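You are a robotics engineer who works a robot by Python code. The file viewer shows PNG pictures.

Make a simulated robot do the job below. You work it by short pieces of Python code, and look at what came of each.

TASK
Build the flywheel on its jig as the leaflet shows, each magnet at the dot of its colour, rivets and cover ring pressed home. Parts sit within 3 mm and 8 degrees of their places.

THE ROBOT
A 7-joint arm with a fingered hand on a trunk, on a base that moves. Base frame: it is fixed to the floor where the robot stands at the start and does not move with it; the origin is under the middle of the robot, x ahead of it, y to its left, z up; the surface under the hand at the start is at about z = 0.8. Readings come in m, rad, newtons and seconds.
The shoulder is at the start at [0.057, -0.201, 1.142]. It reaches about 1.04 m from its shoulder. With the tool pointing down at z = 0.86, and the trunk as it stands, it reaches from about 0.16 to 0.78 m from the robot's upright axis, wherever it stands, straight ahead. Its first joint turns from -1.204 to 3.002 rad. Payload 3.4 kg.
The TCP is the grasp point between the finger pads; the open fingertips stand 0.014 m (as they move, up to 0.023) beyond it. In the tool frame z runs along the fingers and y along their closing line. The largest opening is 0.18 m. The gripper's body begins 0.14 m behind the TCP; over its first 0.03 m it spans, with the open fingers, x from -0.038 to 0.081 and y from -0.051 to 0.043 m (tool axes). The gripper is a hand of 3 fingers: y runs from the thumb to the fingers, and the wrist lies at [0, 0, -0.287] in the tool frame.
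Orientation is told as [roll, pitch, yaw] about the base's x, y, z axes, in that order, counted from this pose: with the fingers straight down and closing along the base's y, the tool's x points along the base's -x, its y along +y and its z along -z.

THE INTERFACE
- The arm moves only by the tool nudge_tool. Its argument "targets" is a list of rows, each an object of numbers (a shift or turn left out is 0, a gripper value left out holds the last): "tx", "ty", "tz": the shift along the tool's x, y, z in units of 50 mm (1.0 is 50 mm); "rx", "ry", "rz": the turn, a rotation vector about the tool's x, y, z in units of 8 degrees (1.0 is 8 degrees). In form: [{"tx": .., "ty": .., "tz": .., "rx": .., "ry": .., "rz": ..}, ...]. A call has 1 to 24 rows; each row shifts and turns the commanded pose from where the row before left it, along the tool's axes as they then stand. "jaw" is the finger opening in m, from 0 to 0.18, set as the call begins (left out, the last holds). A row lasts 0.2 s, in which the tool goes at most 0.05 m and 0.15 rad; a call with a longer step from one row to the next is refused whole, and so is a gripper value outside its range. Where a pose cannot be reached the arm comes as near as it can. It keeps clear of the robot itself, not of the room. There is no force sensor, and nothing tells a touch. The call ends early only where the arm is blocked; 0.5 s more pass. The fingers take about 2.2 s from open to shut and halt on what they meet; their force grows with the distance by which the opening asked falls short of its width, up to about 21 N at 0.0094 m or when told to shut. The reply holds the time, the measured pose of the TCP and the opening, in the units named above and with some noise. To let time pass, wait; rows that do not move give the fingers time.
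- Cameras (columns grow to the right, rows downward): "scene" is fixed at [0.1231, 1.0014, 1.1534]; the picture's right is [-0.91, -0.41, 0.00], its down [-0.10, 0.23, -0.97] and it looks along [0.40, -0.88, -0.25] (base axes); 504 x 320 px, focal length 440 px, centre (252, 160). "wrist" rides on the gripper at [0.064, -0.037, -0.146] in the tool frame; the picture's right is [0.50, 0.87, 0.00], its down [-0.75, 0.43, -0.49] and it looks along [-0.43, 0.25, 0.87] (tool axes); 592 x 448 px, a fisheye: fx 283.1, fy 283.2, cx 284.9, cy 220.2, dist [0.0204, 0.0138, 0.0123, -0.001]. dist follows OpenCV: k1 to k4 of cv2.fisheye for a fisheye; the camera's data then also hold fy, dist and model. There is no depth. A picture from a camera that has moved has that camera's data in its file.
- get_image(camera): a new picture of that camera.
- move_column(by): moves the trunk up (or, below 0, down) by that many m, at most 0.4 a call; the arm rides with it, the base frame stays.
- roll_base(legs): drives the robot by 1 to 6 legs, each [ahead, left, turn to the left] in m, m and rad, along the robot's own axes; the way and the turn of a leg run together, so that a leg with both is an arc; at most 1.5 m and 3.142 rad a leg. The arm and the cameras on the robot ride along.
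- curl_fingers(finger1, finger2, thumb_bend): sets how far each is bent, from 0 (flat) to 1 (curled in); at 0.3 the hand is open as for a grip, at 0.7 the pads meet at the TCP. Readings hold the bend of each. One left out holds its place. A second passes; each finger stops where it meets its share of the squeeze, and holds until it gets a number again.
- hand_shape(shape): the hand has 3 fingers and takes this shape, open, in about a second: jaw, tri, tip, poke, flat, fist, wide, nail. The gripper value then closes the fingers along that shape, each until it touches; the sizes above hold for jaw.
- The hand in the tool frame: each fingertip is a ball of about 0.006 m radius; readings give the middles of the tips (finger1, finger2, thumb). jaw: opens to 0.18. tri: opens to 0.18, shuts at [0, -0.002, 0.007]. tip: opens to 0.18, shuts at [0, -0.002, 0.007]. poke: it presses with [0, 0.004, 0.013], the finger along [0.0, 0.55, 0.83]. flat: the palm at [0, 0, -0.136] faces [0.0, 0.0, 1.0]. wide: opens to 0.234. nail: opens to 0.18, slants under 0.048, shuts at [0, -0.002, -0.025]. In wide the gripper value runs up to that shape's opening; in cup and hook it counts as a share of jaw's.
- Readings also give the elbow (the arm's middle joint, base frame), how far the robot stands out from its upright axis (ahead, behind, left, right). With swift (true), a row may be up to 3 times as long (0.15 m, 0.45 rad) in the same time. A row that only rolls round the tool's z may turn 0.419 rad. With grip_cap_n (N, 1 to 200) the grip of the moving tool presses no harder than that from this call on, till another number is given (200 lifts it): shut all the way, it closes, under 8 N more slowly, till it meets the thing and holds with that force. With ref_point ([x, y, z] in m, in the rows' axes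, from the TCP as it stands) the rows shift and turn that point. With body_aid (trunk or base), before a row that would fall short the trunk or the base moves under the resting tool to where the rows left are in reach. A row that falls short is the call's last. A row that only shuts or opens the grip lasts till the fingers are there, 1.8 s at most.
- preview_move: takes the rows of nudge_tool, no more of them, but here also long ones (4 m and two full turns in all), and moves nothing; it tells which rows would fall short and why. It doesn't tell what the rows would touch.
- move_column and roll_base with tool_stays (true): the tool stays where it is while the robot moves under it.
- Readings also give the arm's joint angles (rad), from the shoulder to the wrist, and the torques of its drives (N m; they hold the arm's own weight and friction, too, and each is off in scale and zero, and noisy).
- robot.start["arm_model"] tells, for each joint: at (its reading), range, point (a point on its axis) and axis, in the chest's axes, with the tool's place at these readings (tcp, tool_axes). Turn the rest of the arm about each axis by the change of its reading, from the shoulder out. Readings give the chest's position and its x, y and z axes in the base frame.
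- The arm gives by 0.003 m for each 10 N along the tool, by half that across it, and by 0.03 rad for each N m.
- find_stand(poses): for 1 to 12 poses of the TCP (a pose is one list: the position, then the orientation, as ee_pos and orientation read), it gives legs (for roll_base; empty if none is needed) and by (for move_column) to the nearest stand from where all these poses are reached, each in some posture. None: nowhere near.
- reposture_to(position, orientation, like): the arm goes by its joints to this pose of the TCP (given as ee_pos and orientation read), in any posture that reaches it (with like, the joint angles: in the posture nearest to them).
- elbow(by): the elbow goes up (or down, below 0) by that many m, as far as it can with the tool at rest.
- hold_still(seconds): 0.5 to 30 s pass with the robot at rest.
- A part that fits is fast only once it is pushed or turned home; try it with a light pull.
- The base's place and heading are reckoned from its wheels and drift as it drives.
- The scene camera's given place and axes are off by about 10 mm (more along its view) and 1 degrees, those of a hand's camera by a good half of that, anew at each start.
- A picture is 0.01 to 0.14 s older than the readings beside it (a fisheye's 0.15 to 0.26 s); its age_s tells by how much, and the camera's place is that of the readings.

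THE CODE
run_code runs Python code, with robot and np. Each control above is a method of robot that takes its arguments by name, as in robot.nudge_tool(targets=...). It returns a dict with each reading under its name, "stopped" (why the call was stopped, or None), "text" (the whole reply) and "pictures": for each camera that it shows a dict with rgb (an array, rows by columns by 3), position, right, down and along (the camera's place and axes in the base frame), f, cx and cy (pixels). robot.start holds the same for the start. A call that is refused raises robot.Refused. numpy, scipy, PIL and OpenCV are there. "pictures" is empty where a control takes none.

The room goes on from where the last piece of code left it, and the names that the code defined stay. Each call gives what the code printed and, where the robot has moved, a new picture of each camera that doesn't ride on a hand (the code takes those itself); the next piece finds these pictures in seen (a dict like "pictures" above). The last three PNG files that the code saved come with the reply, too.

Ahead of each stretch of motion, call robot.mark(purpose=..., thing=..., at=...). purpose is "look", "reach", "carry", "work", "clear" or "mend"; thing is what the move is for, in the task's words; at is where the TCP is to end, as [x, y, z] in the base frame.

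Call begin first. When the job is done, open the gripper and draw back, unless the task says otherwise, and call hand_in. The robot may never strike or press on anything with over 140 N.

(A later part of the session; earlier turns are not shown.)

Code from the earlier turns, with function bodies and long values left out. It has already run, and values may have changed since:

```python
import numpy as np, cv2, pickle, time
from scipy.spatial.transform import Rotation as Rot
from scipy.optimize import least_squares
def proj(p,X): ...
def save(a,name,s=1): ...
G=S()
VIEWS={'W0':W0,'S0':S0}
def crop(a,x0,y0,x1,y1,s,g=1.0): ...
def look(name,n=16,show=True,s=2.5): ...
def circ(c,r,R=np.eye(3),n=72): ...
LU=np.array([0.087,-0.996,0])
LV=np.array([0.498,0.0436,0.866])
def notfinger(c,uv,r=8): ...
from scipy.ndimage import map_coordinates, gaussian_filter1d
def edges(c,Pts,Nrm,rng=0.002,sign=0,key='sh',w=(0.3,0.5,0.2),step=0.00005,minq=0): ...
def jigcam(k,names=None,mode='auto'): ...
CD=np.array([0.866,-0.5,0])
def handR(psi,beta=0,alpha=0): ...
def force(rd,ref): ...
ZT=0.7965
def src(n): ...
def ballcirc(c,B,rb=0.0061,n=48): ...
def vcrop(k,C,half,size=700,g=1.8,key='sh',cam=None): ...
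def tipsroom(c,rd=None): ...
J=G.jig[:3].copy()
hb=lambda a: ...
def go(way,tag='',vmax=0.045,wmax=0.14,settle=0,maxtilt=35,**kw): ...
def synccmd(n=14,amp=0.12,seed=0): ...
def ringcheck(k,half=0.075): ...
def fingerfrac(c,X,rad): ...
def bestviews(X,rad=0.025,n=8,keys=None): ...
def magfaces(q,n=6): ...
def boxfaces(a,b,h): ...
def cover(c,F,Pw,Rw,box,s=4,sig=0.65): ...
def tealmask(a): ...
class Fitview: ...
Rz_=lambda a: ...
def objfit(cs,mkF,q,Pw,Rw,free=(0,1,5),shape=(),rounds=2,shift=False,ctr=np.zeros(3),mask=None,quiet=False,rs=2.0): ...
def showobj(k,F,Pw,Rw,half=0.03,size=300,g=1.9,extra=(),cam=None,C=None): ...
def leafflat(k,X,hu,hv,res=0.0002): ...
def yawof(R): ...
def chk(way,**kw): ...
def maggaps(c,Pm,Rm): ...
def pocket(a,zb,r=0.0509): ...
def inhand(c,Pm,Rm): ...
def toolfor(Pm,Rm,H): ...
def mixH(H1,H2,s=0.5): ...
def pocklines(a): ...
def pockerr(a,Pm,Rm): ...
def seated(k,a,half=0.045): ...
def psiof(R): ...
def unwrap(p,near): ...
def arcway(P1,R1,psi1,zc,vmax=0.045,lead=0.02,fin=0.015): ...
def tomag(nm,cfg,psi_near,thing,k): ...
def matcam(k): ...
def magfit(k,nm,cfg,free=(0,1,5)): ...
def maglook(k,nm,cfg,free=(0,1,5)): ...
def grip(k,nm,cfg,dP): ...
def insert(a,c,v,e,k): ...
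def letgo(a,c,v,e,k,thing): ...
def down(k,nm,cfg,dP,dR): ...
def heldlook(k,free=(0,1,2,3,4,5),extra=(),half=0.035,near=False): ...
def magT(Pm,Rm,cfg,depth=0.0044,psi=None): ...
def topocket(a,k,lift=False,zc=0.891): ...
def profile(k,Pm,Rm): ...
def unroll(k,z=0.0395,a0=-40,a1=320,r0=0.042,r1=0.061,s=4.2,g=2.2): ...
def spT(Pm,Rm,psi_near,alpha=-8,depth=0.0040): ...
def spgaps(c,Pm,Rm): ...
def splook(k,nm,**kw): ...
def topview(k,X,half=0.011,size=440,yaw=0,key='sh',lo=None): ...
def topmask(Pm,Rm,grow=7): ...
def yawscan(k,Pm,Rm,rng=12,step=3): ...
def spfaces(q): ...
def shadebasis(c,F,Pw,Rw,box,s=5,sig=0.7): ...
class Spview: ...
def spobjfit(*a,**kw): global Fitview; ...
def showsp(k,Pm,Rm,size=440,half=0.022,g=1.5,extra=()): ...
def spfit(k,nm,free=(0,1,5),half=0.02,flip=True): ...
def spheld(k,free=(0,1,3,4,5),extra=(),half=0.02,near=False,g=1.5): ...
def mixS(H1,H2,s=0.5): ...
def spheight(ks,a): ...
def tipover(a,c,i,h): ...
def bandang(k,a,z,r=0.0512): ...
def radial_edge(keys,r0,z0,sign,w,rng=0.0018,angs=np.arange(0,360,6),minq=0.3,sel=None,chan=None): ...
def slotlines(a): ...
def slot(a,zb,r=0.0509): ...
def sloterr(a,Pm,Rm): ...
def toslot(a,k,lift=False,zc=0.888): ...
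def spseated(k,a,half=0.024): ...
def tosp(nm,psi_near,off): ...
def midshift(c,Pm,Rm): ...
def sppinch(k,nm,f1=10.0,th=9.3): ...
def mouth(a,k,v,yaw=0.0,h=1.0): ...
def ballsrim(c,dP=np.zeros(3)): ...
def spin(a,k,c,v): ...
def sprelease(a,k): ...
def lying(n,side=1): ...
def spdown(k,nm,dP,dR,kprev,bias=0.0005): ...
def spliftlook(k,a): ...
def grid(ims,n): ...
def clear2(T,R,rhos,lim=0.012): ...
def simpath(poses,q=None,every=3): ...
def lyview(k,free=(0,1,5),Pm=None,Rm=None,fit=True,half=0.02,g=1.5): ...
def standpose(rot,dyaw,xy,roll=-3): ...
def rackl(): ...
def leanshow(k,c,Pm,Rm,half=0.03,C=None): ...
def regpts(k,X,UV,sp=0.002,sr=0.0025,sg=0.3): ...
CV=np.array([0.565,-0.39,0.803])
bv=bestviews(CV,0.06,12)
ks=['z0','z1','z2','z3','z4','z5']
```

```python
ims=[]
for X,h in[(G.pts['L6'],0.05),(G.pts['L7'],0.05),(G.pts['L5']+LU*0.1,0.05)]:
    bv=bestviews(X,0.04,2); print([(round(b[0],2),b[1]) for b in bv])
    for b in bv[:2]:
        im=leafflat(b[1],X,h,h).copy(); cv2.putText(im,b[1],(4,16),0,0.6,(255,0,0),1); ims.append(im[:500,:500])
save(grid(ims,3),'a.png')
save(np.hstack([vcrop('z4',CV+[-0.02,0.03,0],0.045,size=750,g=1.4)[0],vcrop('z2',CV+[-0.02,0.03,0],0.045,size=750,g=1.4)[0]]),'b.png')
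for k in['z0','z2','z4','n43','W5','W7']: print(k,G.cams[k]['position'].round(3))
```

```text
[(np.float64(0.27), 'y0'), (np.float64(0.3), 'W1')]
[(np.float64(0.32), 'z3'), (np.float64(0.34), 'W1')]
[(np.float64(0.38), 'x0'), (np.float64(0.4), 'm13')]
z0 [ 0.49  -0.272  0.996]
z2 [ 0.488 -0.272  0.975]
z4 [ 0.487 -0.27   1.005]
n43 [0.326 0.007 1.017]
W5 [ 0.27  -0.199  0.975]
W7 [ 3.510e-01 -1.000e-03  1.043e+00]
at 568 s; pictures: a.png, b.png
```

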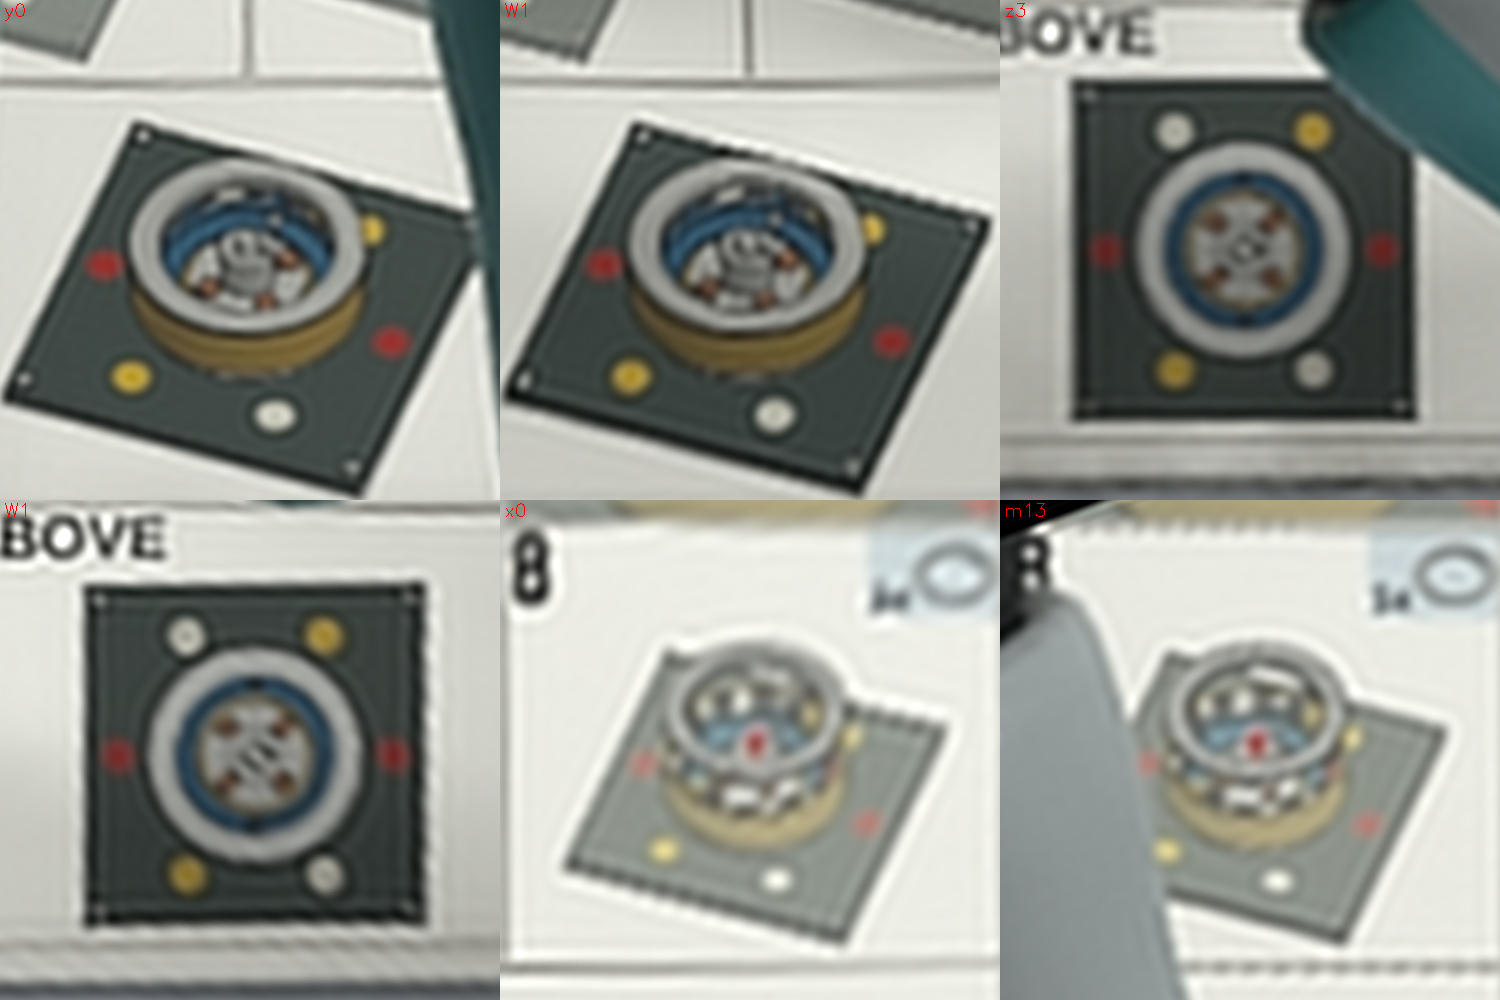

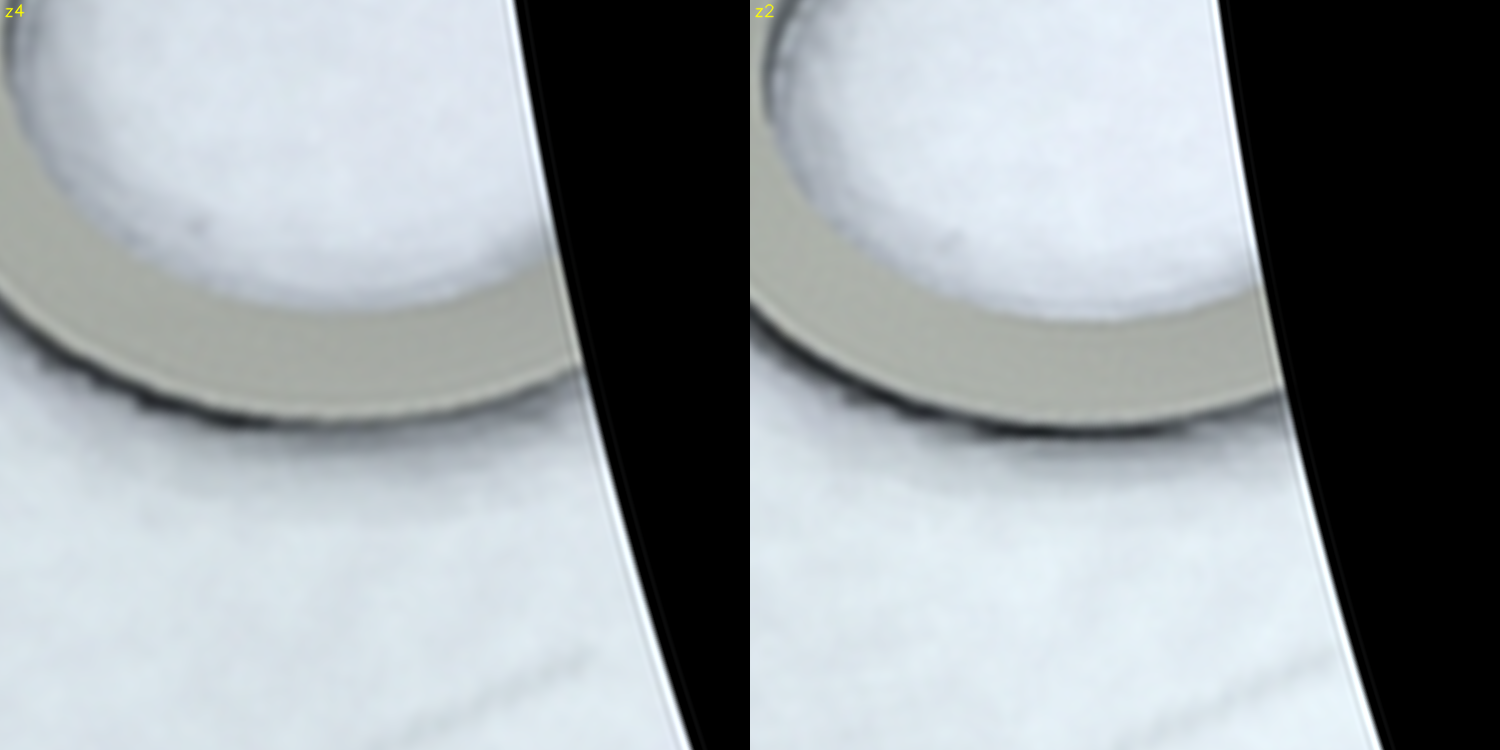

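```python
def ringedge(keys,C,r0,sign,rng=0.004,sel=None,minq=0.15,w=(0.1,0.1,0.8),angs=np.arange(0,360,5),fixz=False):
    rows=[]
    for k in keys:
        c=G.cams[k]; A=np.radians(angs); N=np.c_[np.cos(A),np.sin(A),0*A]; Pts=C+N*r0
        uv,ok,q,s=edges(c,Pts,N,rng=rng,sign=sign,key='fl',w=w); d=c['position']-Pts; par=-(d*N).sum(1)/d[:,2]
        for i in range(len(A)):
            u=uv[i]
            if ok[i] and q[i]>minq and 6<u[0]<586 and 6<u[1]<442 and np.hypot(u[0]-285,u[1]-220)<318 and notfinger(c,u,5) and (sel is None or sel(par[i])): rows.append((s[i]*1e3,par[i],N[i,0],N[i,1],q[i]))
    R_=np.array(rows); A=np.c_[np.ones(len(R_)),R_[:,1:4]]
    if fixz: A[:,1]=0
    s=least_squares(lambda x:np.r_[A@x-R_[:,0],x*1e-3],np.zeros(4),loss='cauchy',f_scale=0.2); e=A@s.x-R_[:,0]
    Cn=C+np.r_[s.x[2:],s.x[1]]*1e-3
    print('n',len(R_),'r %.2f'%(r0*1e3+s.x[0]),'centre',Cn.round(4),'mad',np.median(np.abs(e)).round(2),'par',R_[:,1].min().round(2),R_[:,1].max().round(2)); return Cn,r0+s.x[0]*1e-3
# first guess from picked points
for k in['W5','W7','W0']:
    im,f,inv=vcrop(k,CV,0.085,size=480); c=G.cams[k]
    pp={'W5':[(93,232),(416,229),(255,156),(255,298)],'W7':[(68,235),(392,233),(230,156),(228,311)],'W0':[(66,215),(389,212),(228,85),(226,342)]}[k]
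    X=[c['position']+(inv(p)-c['position'])*(0.804-c['position'][2])/(inv(p)[2]-c['position'][2]) for p in pp]; print(k,np.mean(X,0).round(4),np.linalg.norm(X[0]-X[1]).round(4),np.linalg.norm(X[2]-X[3]).round(4))
```

```text
W5 [ 0.571  -0.4006  0.804 ] 0.1157 0.1216
W7 [ 0.5707 -0.3931  0.804 ] 0.1151 0.1182
W0 [ 0.575  -0.3994  0.804 ] 0.1156 0.1191
at 568 s; pictures: none, as the robot has not moved
```

```python
keys=['z0','z1','z2','z3','z4']; C=np.array([0.572,-0.397,0.804]); ro=0.058; ri=0.044
for it in range(3):
    C,ri=ringedge(keys,C,ri,-1,rng=0.005 if it==0 else 0.002,sel=lambda p:p<-0.1,fixz=True) if False else (C,ri)
    C,ro=ringedge(keys,C,ro,0,rng=0.006 if it==0 else 0.002,w=(0.5,0.5,0),fixz=True)
ims=[]
for k in['z4','z2','W5','W7','W0','n43']:
    im,f,inv=vcrop(k,C,0.07,size=500,g=1.3)
    for r_,dz,col in[(ro,0,(255,0,255)),(0.0435,0,(255,255,0)),(0.0435,ZT+0.0005-C[2],(255,0,0))]: cv2.polylines(im,[np.round(f(circ(C+[0,0,dz],r_))*16).astype(np.int32)],False,col,1,cv2.LINE_AA,4)
    ims.append(im)
save(grid(ims,3),'a.png')
```

```text
n 183 r 58.16 centre [ 0.5768 -0.4007  0.804 ] mad 0.49 par -0.55 1.1
n 174 r 58.43 centre [ 0.5771 -0.401   0.804 ] mad 0.44 par -0.58 1.14
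n 178 r 58.43 centre [ 0.5771 -0.401   0.804 ] mad 0.44 par -0.58 1.14
at 568 s; pictures: a.png
```

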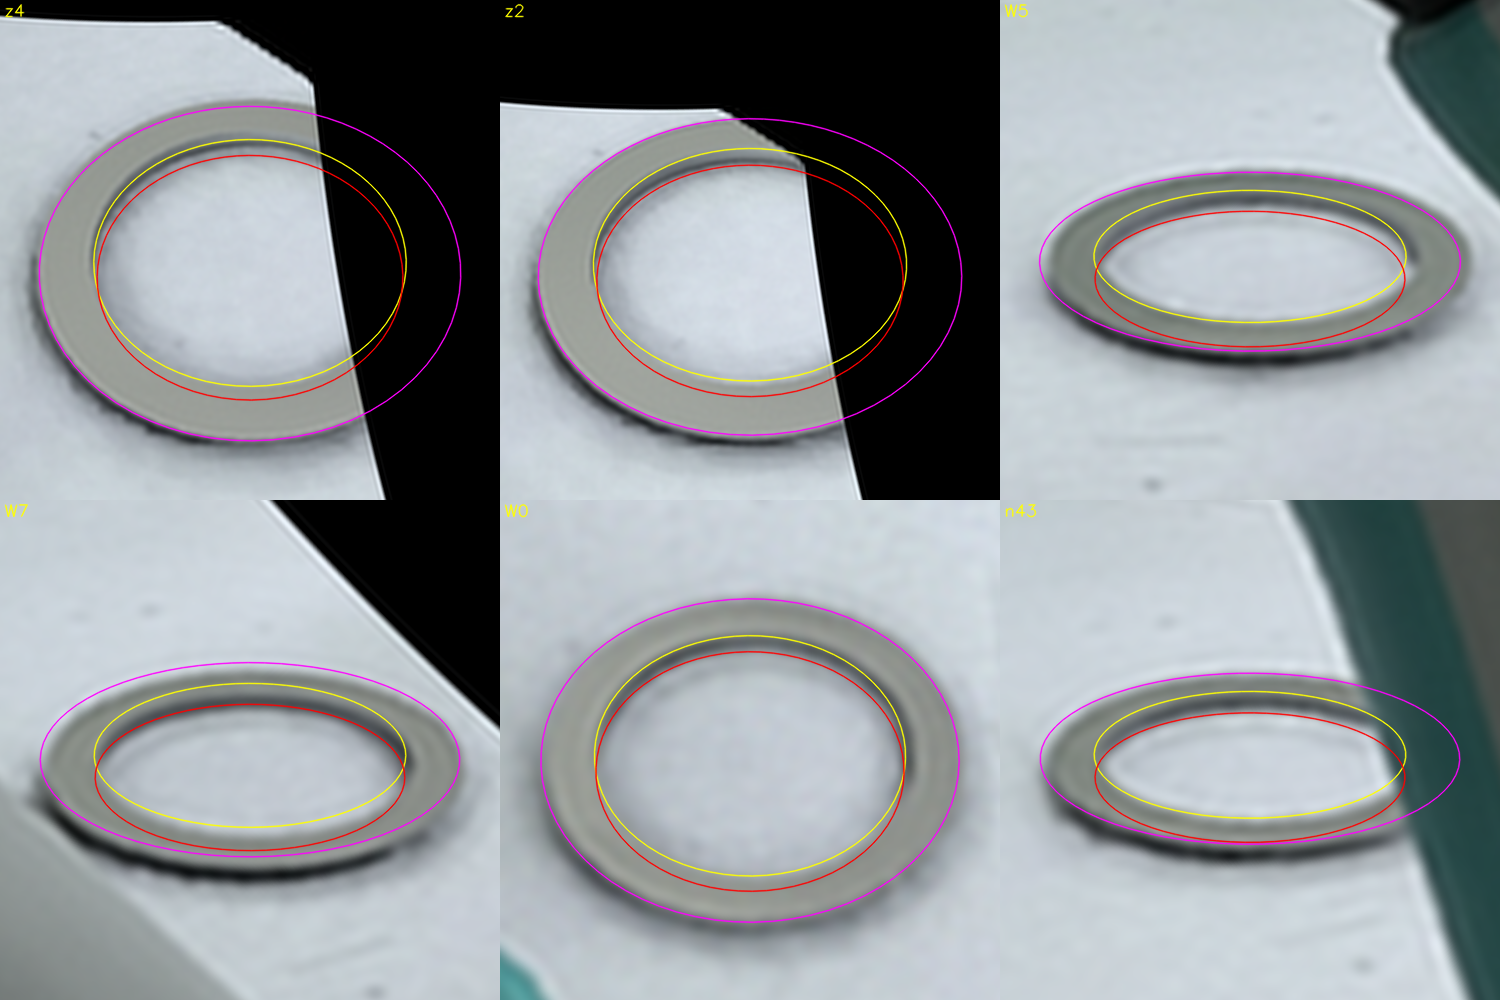

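```python
CV=np.array([0.577,-0.401,0.803])
robot.mark(purpose='reach',thing='cover ring',at=[0.579,-0.403,0.812])
r=go([(G.P+[0,0,0.03],None,0.015)],'up',settle=0)
b0=np.array(G.last['robot x, y, heading']); P0=G.P.copy(); R0_=G.R.copy(); e0=np.array(G.last['ee_pos'])
r=robot.roll_base(legs=[[0,-0.30,0]]); print(r['text'][:900]); G.last=r
b1=np.array(r['robot x, y, heading']); Q=Rz_(np.degrees(b1[2]-b0[2]))
G.P=Q@(P0-np.r_[b0[:2],0])+np.r_[b1[:2],0]; G.R=Q@R0_; print(b0,b1,G.P,np.array(r['ee_pos'])-G.P,e0-P0)
G.stand=4; G.sd[4]=G.sd[3].copy()
Ps,Rs_=synccmd()
look('q0',n=24,show=True)
```

```text
up t=568.6 pos=[0.4572 0.0383 0.9085] err_mm=[ 0.8 -0.3  3.2] rpy=[  0.8  -8.7 -60.1] rerr=[ 0.29 -0.05  0.05] w=0.0104 stop=None
   q [1.564, 1.197, -1.297, 2.131, 1.459, -1.773, 0.382] tips [[0.0131, 0.0062, 0.0074], [-0.0338, 0.0204, 0.0063], [-0.0001, -0.0154, 0.0069]] bend [0.66, 0.55, 0.66]
clock: 571.3
ee_pos: [0.4598, -0.2573, 0.9084]
orientation: [0.015, -0.15, -1.045]
gripper_width: 0.0105
shape: fingers
bend: [0.66, 0.55, 0.66]
fingertips: [[0.0131, 0.0062, 0.0074], [-0.0338, 0.0204, 0.0063], [-0.0001, -0.0154, 0.0069]]
joint angles: [1.564, 1.197, -1.297, 2.131, 1.459, -1.775, 0.382]
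joint torques: [8.7, -0.03, 13.06, 0.22, -0.75, 0.16, 0.13]
elbow: [0.1429, -0.4381, 1.1289]
trunk travel left (down, up): [-0.252, 0.291]
robot x, y, heading: [-0.082, 0.1069, 0.006]
stands out: [0.607, 0.282, 0.271, 0.631]
chest position: [-0.0426, 0.1017, 1.1452]
chest axes: [[0.9922, 0.0054, -0.1248], [-0.0047, 1.0, 0.0054], [0.1248, -0.0047, 0.9922]]
[-0.0801  0.4074  0.003 ] [-0.082   0.1069  0.006 ] [ 0.4555853  -0.26033397  0.90532491] [0.0042147  0.00303397 0.00307509] [ 0.00081882 -0.00025493  0.00317509]
sync n 14 res 0.0011 dP [4.2 2.1 3.1] dR [ 0.23  0.   -0.04]
q0 cam-tool [ 0.4601 -0.2581  0.9083] minus cmd [4.5  2.19 2.95] [ 0.18 -0.1   0.1 ]
at 571 s; pictures: scene, q0.png
```

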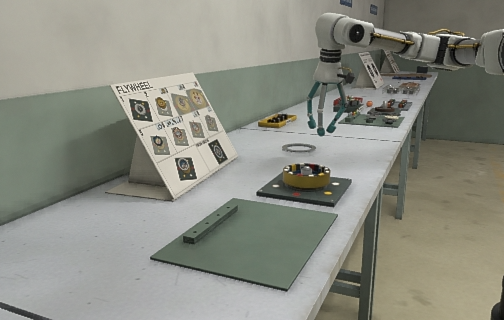

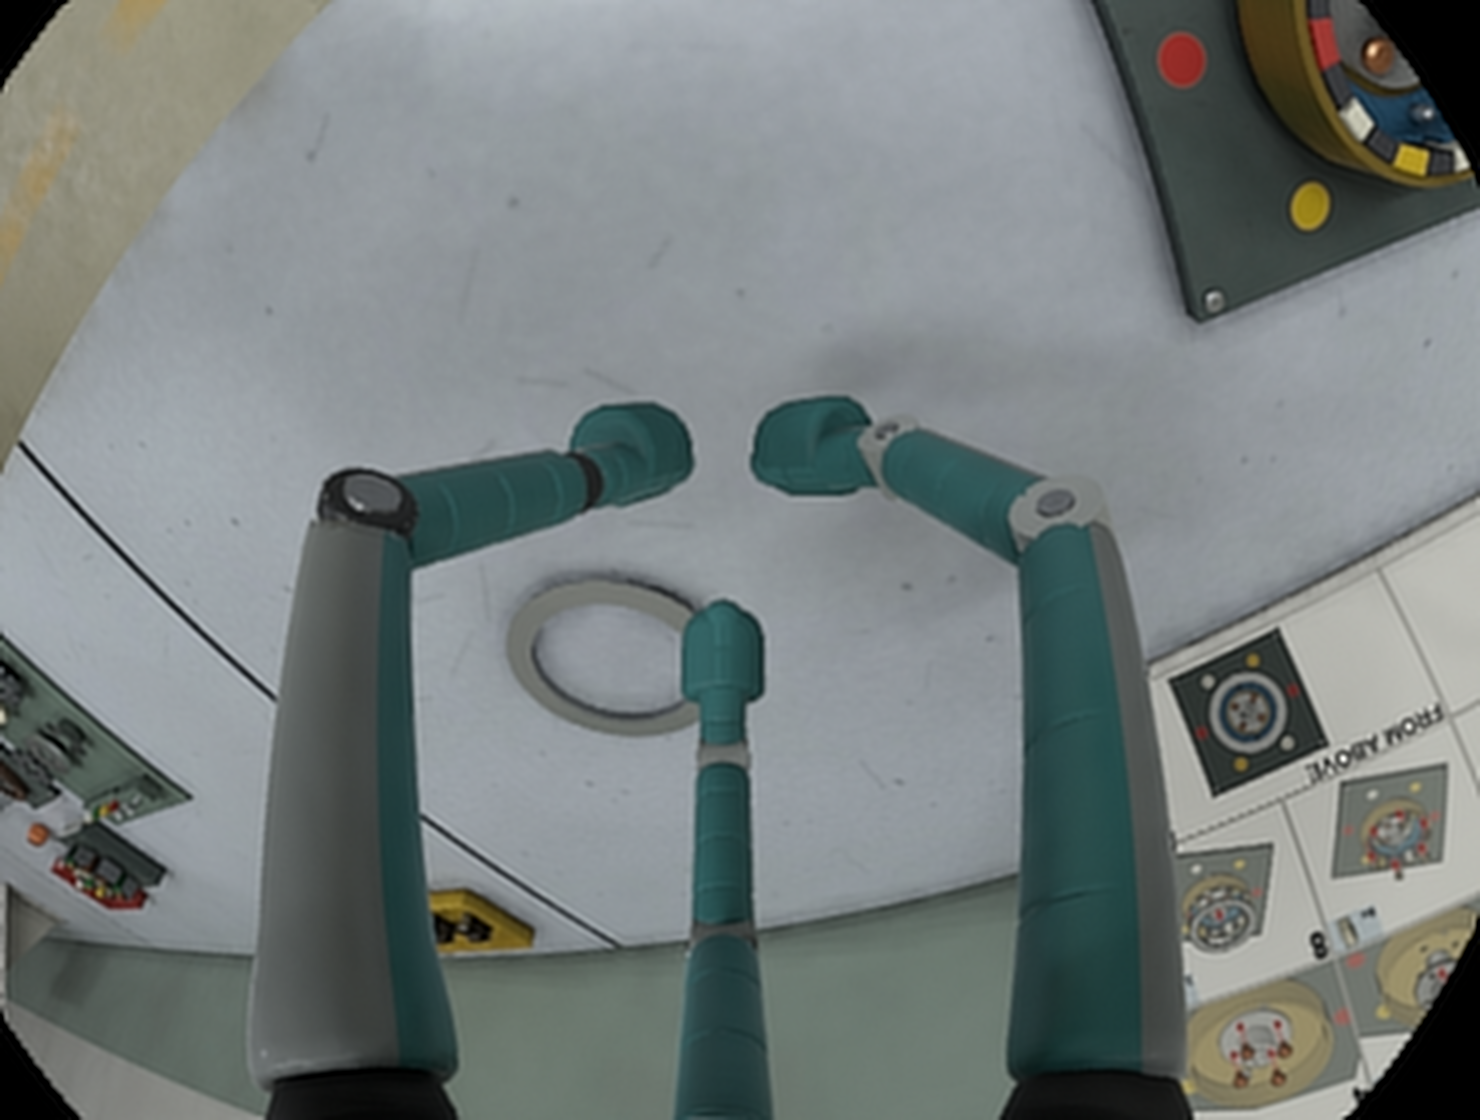

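```python
G.P,G.R=Ps.copy(),Rs_.copy(); VIEWS['q0']['cmd']=(G.P.copy(),G.R.copy())
c=jigcam('q0')
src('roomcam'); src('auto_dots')
im=crop(VIEWS['q0']['sh'],0,0,592,448,2.5).copy()
for n,X in G.pts.items():
    if n[0] in'LYWR':
        u=(proj(c,X)+0.5)*2.5-0.5
        if np.all(np.isfinite(u)): cv2.drawMarker(im,tuple(np.round(u).astype(int).ravel()),(255,0,255),cv2.MARKER_CROSS,12,1)
for L in[circ(CV,0.0586),circ(CV,0.0443),circ(J+[0,0,0.0399],0.0588)]: cv2.polylines(im,[np.round(((proj(c,L)+0.5)*2.5-0.5)*16).astype(np.int32)],False,(255,255,0),1,cv2.LINE_AA,4)
save(im,'a.png')
```

```text
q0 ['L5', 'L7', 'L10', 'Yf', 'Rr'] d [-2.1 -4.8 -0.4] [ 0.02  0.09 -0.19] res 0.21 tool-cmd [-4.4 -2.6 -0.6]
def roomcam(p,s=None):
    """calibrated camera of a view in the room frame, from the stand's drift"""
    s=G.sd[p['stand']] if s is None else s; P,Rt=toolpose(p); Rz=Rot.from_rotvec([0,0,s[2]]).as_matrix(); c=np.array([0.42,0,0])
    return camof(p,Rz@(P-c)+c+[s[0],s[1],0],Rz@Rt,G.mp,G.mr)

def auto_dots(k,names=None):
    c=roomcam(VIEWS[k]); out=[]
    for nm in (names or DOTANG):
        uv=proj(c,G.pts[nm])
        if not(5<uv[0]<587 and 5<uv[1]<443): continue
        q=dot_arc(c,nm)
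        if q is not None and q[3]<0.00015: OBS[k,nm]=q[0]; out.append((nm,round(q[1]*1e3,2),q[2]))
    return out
at 571 s; pictures: a.png
```

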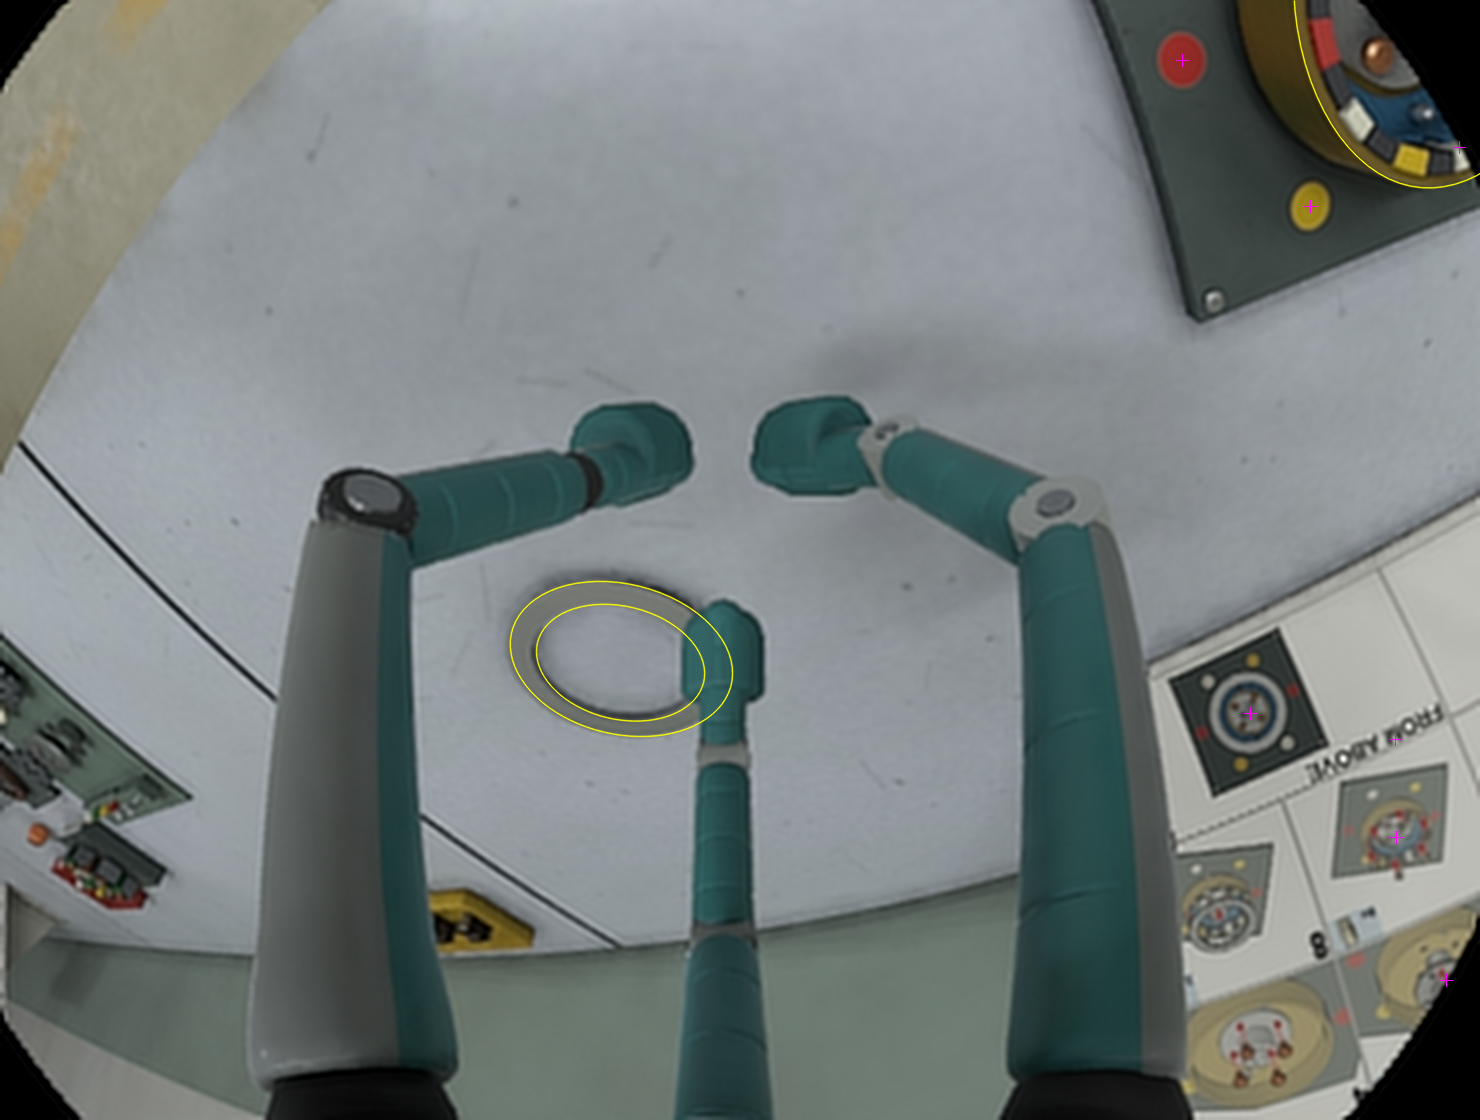

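```python
G.sd[4]=G.sd[4]+np.array([-0.00125,-0.0047,-0.0033]); c=jigcam('q0'); off=c['tool'][0]-G.P; Rerr=c['tool'][1]@G.R.T; print(off,np.degrees(Rot.from_matrix(Rerr).as_rotvec()))
Rg=handR(-60); Tg=np.r_[CV[:2]+[-0.0005,-0.0008],0.8135]+Rg@CD*0.0015
Th=Tg-off+[0,0,0.022]; Rc=Rot.from_rotvec(np.radians([-0.2,0,0.2])).as_matrix()@Rg
rv=Rot.from_matrix(Rc@G.R.T).as_rotvec(); ss=np.linspace(0,1,9)[1:]; ss=0.5*ss+0.5*(3*ss**2-2*ss**3)
way=[(np.r_[G.P[:2]+(Th-G.P)[:2]*s,G.P[2]+(Th[2]+0.012-G.P[2])*s**2],Rot.from_rotvec(rv*s).as_matrix()@G.R) for s in ss]+[(Th,Rc,0.008)]
assert chk(way); r=go(way,'reach',settle=4,jaw=0.130,grip_cap_n=30); G.psi=-60; assert not r['stopped']
look('q1',n=30,show=True); c=jigcam('q1')
```

```text
q0 ['L5', 'L7', 'L10', 'Yf', 'Rr'] d [-0.2  0.1 -0.6] [ 0.02  0.07 -0.03] res 0.14 tool-cmd [-4.6 -2.5 -0.7]
[-0.00458974 -0.00251148 -0.00071019] [-0.03268874 -0.03643581 -0.0920912 ]
reach t=574.7 pos=[ 0.5793 -0.398   0.8353] err_mm=[-0.5  0.5 -0.9] rpy=[ -0.1  -0.1 -59.8] rerr=[ 0.09  0.07 -0.02] w=0.1298 stop=None
   q [1.517, 1.002, -1.328, 1.304, 1.445, -1.634, -0.237] tips [[0.0613, 0.0356, 0.008], [-0.0611, 0.0353, 0.0073], [0.0004, -0.0713, 0.0071]] bend [0.41, 0.41, 0.41]
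q1 cam-tool [ 0.5794 -0.3975  0.8356] minus cmd [-0.42  1.06 -0.6 ] [0.02 0.1  0.07]
Traceback (most recent call last):
  File "code401", line 7, in <module>
    look('q1',n=30,show=True); c=jigcam('q1')
                                 ~~~~~~^^^^^^
  File "code37", line 12, in jigcam
    s=least_squares(lambda d:np.r_[((proj(mk(d),X)-UV)/sg).ravel(),d[:3]/0.0012,d[3:]/0.0017],np.zeros(6),x_scale=0.001,loss='soft_l1',f_scale=2)
  File "code37", line 12, in <lambda>
    s=least_squares(lambda d:np.r_[((proj(mk(d),X)-UV)/sg).ravel(),d[:3]/0.0012,d[3:]/0.0017],np.zeros(6),x_scale=0.001,loss='soft_l1',f_scale=2)
                                     ~~~~^^^^^^^^^
  File "code2", line 18, in proj
    X=np.asarray(X,float); c=(X-p['position'])@camR(p)
                              ~^~~~~~~~~~~~~~
ValueError: operands could not be broadcast together with shapes (0,) (3,)
at 575 s; pictures: scene, q1.png
```

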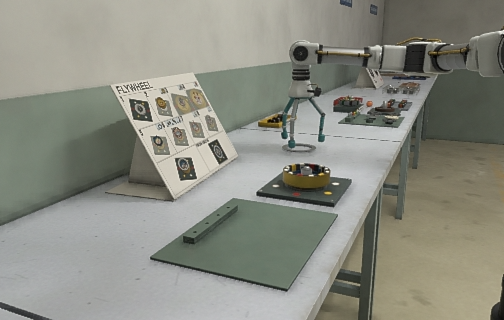

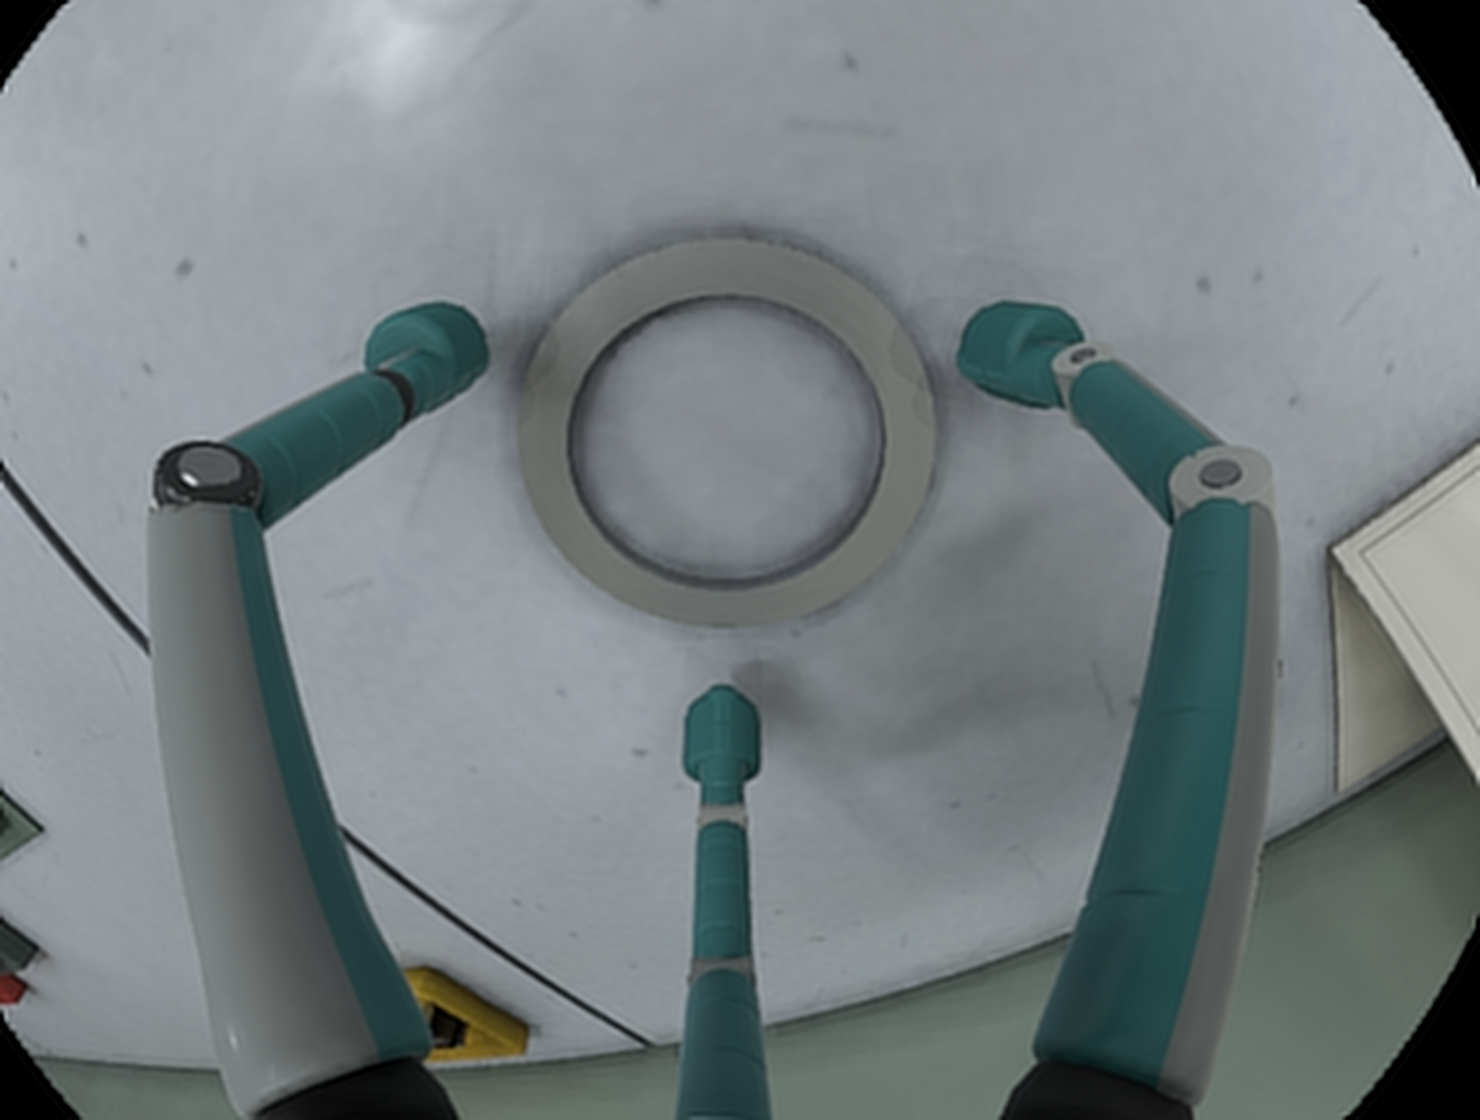

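```python
c=matcam('q1'); print(c['tool'][0])
im,f,inv=vcrop('q1',CV,0.07,size=1000,g=1.6); save(im,'a.png')
# radial profiles through the far and the near side and the two flanks
import PIL.Image
def prof(k,C,ang,z,r0=0.036,r1=0.066,da=12):
    c=G.cams[k]; A=np.radians(ang+np.linspace(-da,da,25)); rr=np.arange(r0,r1,0.0001); X=np.r_[C[:2],z]+np.stack([np.outer(rr,np.cos(A)),np.outer(rr,np.sin(A)),np.zeros((len(rr),len(A)))],-1); uv=proj(c,X)
    return rr,np.stack([map_coordinates(c['fl'][...,i],[uv[...,1],uv[...,0]],order=3).mean(1) for i in range(3)],-1)
C=CV.copy(); ro=0.0586
for it in range(2): C,ro=ringedge(['q1'],C,ro,-1,rng=0.003,w=(1,0,-1),minq=0.02,fixz=True)
Ci,ri=ringedge(['q1'],C,0.0443,1,rng=0.003,w=(1,0,-1),minq=0.02,fixz=True)
Ci,ri=ringedge(['q1'],C,0.0443,1,rng=0.002,w=(0.4,0.4,0.2),minq=0.1,fixz=True)
print('two views'); 
for it in range(2): C2,ro2=ringedge(['q1','q0'],C,ro,-1,rng=0.003,w=(1,0,-1),minq=0.02)
C2,ro2=ringedge(['q0'],C,ro,-1,rng=0.003,w=(1,0,-1),minq=0.02,fixz=True)
H_=np.full((900,1400,3),255,np.uint8)
for j,a in enumerate((150,-30,60,240)):
    rr,v=prof('q1',C,a,C[2]); x0=(j%2)*700; y0=(j//2)*450
    for i,col in enumerate([(255,0,0),(0,160,0),(0,0,255)]): cv2.polylines(H_,[np.c_[x0+(rr-0.036)*22000,y0+440-(v[:,i]-40)*3].astype(np.int32)],False,col,1,cv2.LINE_AA)
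    for r_ in range(36,67,2): cv2.line(H_,(x0+(r_-36)*22,y0+20),(x0+(r_-36)*22,y0+440),(220,220,220),1); cv2.putText(H_,str(r_),(x0+(r_-36)*22,y0+445),0,0.4,(0,0,0))
    cv2.putText(H_,str(a),(x0+10,y0+15),0,0.6,(0,0,0))
save(H_,'b.png'); print(c['position'])
```

```text
q1 []
q1 no known points; tool-cmd [-5.7 -2.1 -0.6]
[ 0.57413862 -0.40063059  0.83560534]
n 72 r 59.40 centre [ 0.5754 -0.4004  0.803 ] mad 0.15 par -0.1 0.74
n 72 r 59.34 centre [ 0.5754 -0.4004  0.803 ] mad 0.14 par -0.08 0.73
n 72 r 44.63 centre [ 0.5758 -0.4005  0.803 ] mad 0.25 par -0.17 0.65
n 72 r 44.92 centre [ 0.5754 -0.4005  0.803 ] mad 0.07 par -0.17 0.65
two views
n 122 r 58.50 centre [ 0.5743 -0.4     0.8057] mad 0.22 par -0.89 1.38
n 122 r 58.50 centre [ 0.5743 -0.4     0.8057] mad 0.22 par -0.89 1.38
n 50 r 59.12 centre [ 0.5761 -0.4027  0.803 ] mad 0.32 par -0.89 1.38
[ 0.5100592  -0.36426177  0.98616312]
at 575 s; pictures: a.png, b.png
```

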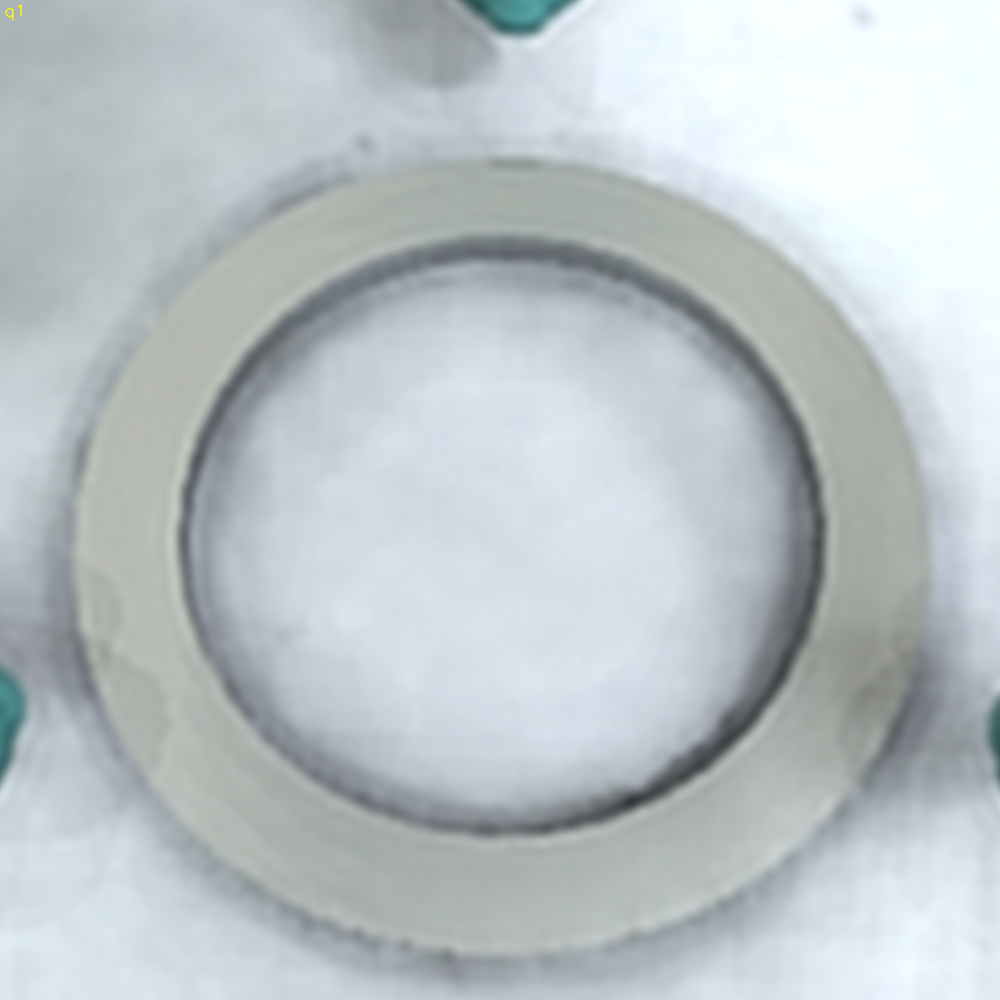

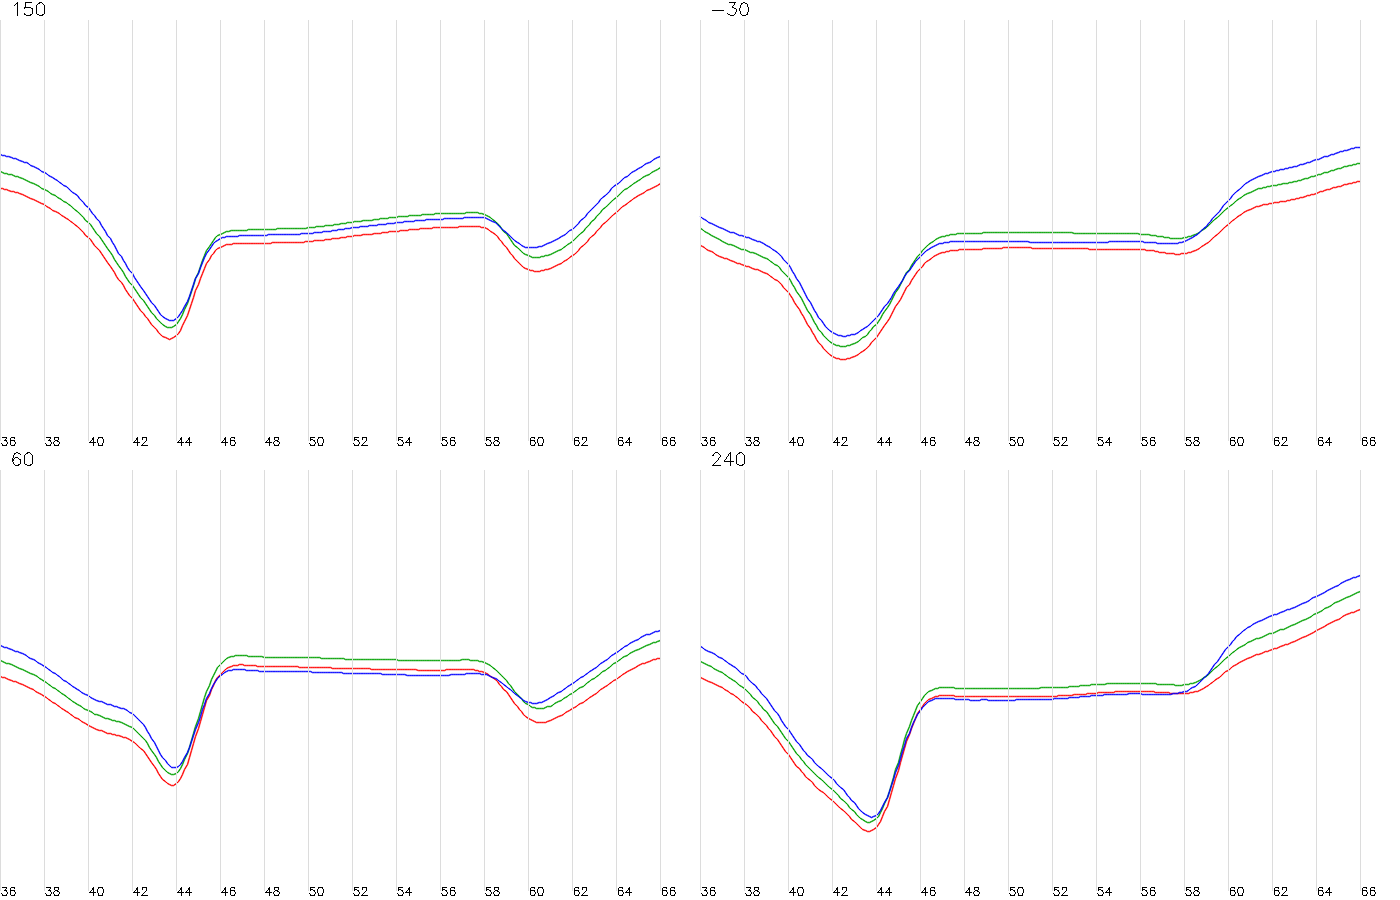

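```python
CV=np.array([0.5748,-0.4001,0.8046]); P_,R_=c['tool']; Tg=np.r_[CV[:2],0.8155]+R_@CD*0.0015*[1,1,0]; dP=Tg-P_; print(dP*1e3)
ref=G.last
r=go([(G.P+dP*[1,1,0.7],None,0.007),(G.P+dP,None,0.003)],'down',settle=3,grip_cap_n=6); print(force(G.last,ref))
look('q2',n=30,show=False); c=matcam('q2'); print(c['tool'][0])
def coverfit(k,C,ro=0.0588,ri=0.0445,rng=0.002):
    """pose of the ring's top from its two edges, with the radius taken as known"""
    c=G.cams[k]
    for it in range(2): C,r_=ringedge([k],C,ro,-1,rng=rng,w=(1,0,-1),minq=0.02,fixz=True)
    Ci,ri_=ringedge([k],C,ri*r_/ro,1,rng=0.0015,w=(0.4,0.4,0.2),minq=0.1,fixz=True)
    Cs=c['position']+(Ci-c['position'])*ri/ri_; print('  by scale',Cs.round(4),'by outer',(c['position']+(C-c['position'])*ro/r_).round(4)); return Cs
Cs=coverfit('q2',CV); print('tips rel',np.round((np.array(tipsroom(c))-Cs)*1e3,1),[round(np.linalg.norm((t-Cs)[:2])*1e3,1) for t in tipsroom(c)])
im,f,inv=vcrop('q2',CV,0.085,size=1000,g=1.5)
for L in[ballcirc(c,t) for t in tipsroom(c)]+[circ(Cs,0.0588),circ(Cs,0.0445)]: cv2.polylines(im,[np.round(f(L)*16).astype(np.int32)],False,(255,255,0),1,cv2.LINE_AA,4)
save(im,'a.png')
```

```text
[ -0.63857303   1.27894248 -20.10533766]
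down t=576.6 pos=[ 0.5796 -0.3969  0.8161] err_mm=[ 0.4  0.4 -0. ] rpy=[ -0.1  -0.1 -59.9] rerr=[ 0.09  0.07 -0.13] w=0.1298 stop=None
   q [1.485, 0.998, -1.33, 1.299, 1.436, -1.602, -0.239] tips [[0.0613, 0.0356, 0.008], [-0.0611, 0.0353, 0.0073], [0.0004, -0.0713, 0.0071]] bend [0.41, 0.41, 0.41]
[-0.   0.2  0.7]
q2 cam-tool [ 0.5783 -0.397   0.8163] minus cmd [-0.9   0.28  0.16] [0.03 0.04 0.13]
q2 []
q2 no known points; tool-cmd [-6.1 -2.9  0.2]
[ 0.57302421 -0.40012944  0.81626134]
n 72 r 58.82 centre [ 0.5736 -0.3997  0.8046] mad 0.14 par -0.1 0.83
n 72 r 58.87 centre [ 0.5737 -0.3997  0.8046] mad 0.13 par -0.09 0.82
n 72 r 44.52 centre [ 0.5737 -0.3997  0.8046] mad 0.05 par -0.18 0.73
  by scale [ 0.5736 -0.3997  0.8047] by outer [ 0.5737 -0.3996  0.8048]
tips rel [[  0.7  69.7   0.8]
 [ 61.9 -36.3   1.1]
 [-61.2 -36.7   1.1]] [np.float64(69.7), np.float64(71.8), np.float64(71.3)]
at 577 s; pictures: scene, a.png
```

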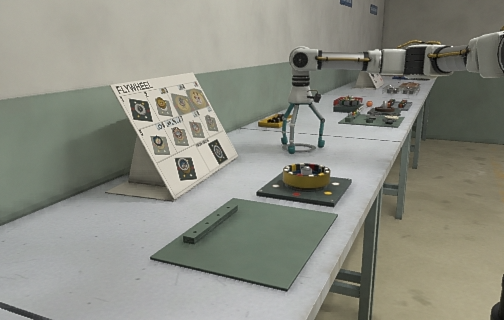

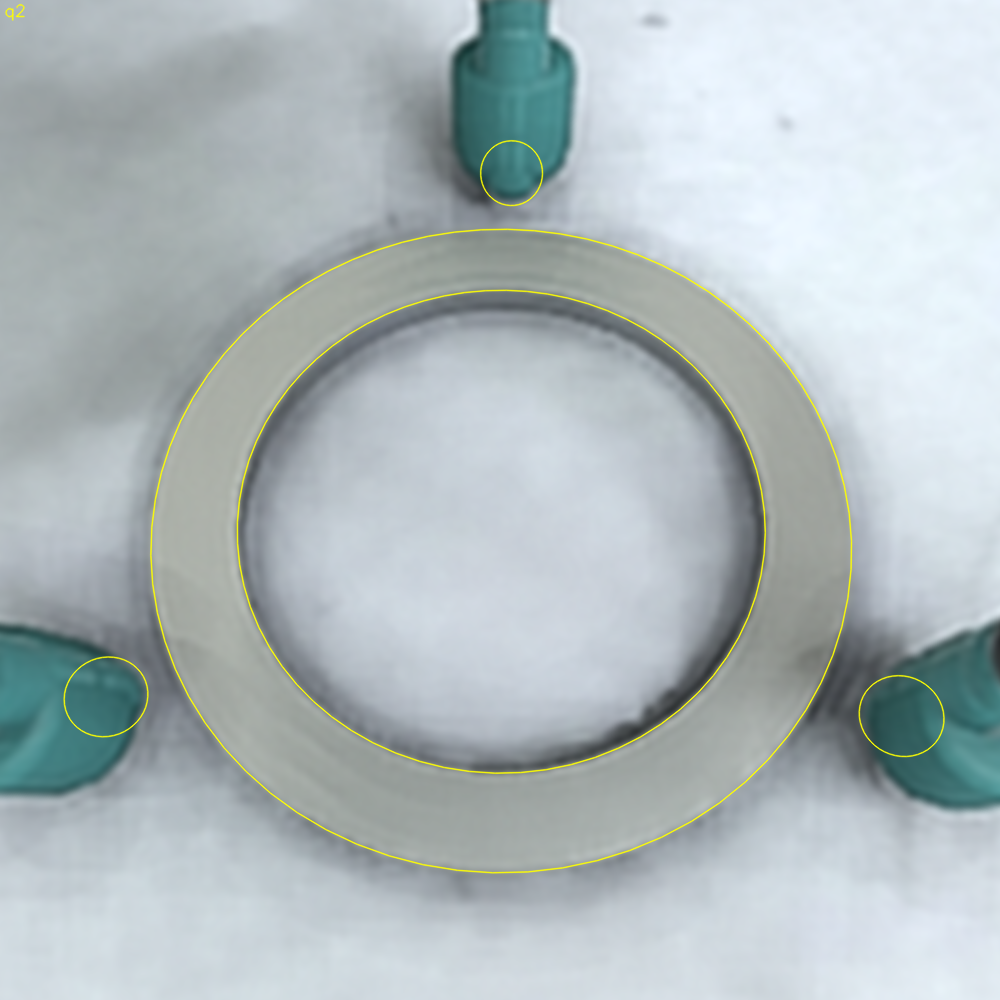

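```python
ref=G.last
r=go([(G.P+[-0.0002,0.0008,-0.0016],None,0.002)],'down',settle=3); print(force(G.last,ref))
look('q3',n=30,show=False); c=matcam('q3'); print(c['tool'][0])
Cs=coverfit('q3',CV); print('tips rel',np.round((np.array(tipsroom(c))-Cs)*1e3,1),[round(np.linalg.norm((t-Cs)[:2])*1e3,1) for t in tipsroom(c)])
```

```text
down t=577.5 pos=[ 0.5793 -0.3972  0.8158] err_mm=[ 0.3 -0.7  1.3] rpy=[ -0.1  -0.1 -59.9] rerr=[ 0.09  0.07 -0.13] w=0.1298 stop=None
   q [1.482, 1.0, -1.33, 1.302, 1.436, -1.599, -0.237] tips [[0.0613, 0.0356, 0.008], [-0.0611, 0.0353, 0.0073], [0.0004, -0.0713, 0.0071]] bend [0.41, 0.41, 0.41]
[-0.1  0.1 -0.1]
q3 cam-tool [ 0.5781 -0.3964  0.8133] minus cmd [-0.82  0.06 -1.17] [0.03 0.07 0.04]
q3 []
q3 no known points; tool-cmd [-6.  -3.1 -1.2]
[ 0.57290412 -0.39954677  0.81333762]
n 71 r 58.49 centre [ 0.5735 -0.3993  0.8046] mad 0.11 par -0.11 0.84
n 72 r 58.43 centre [ 0.5735 -0.3994  0.8046] mad 0.11 par -0.1 0.84
n 72 r 44.19 centre [ 0.5735 -0.3993  0.8046] mad 0.08 par -0.19 0.74
  by scale [ 0.574  -0.3996  0.8035] by outer [ 0.5739 -0.3996  0.8036]
tips rel [[  0.3  70.2  -1. ]
 [ 61.3 -36.   -0.7]
 [-61.7 -36.1  -0.6]] [np.float64(70.2), np.float64(71.1), np.float64(71.5)]
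at 578 s; pictures: scene
```

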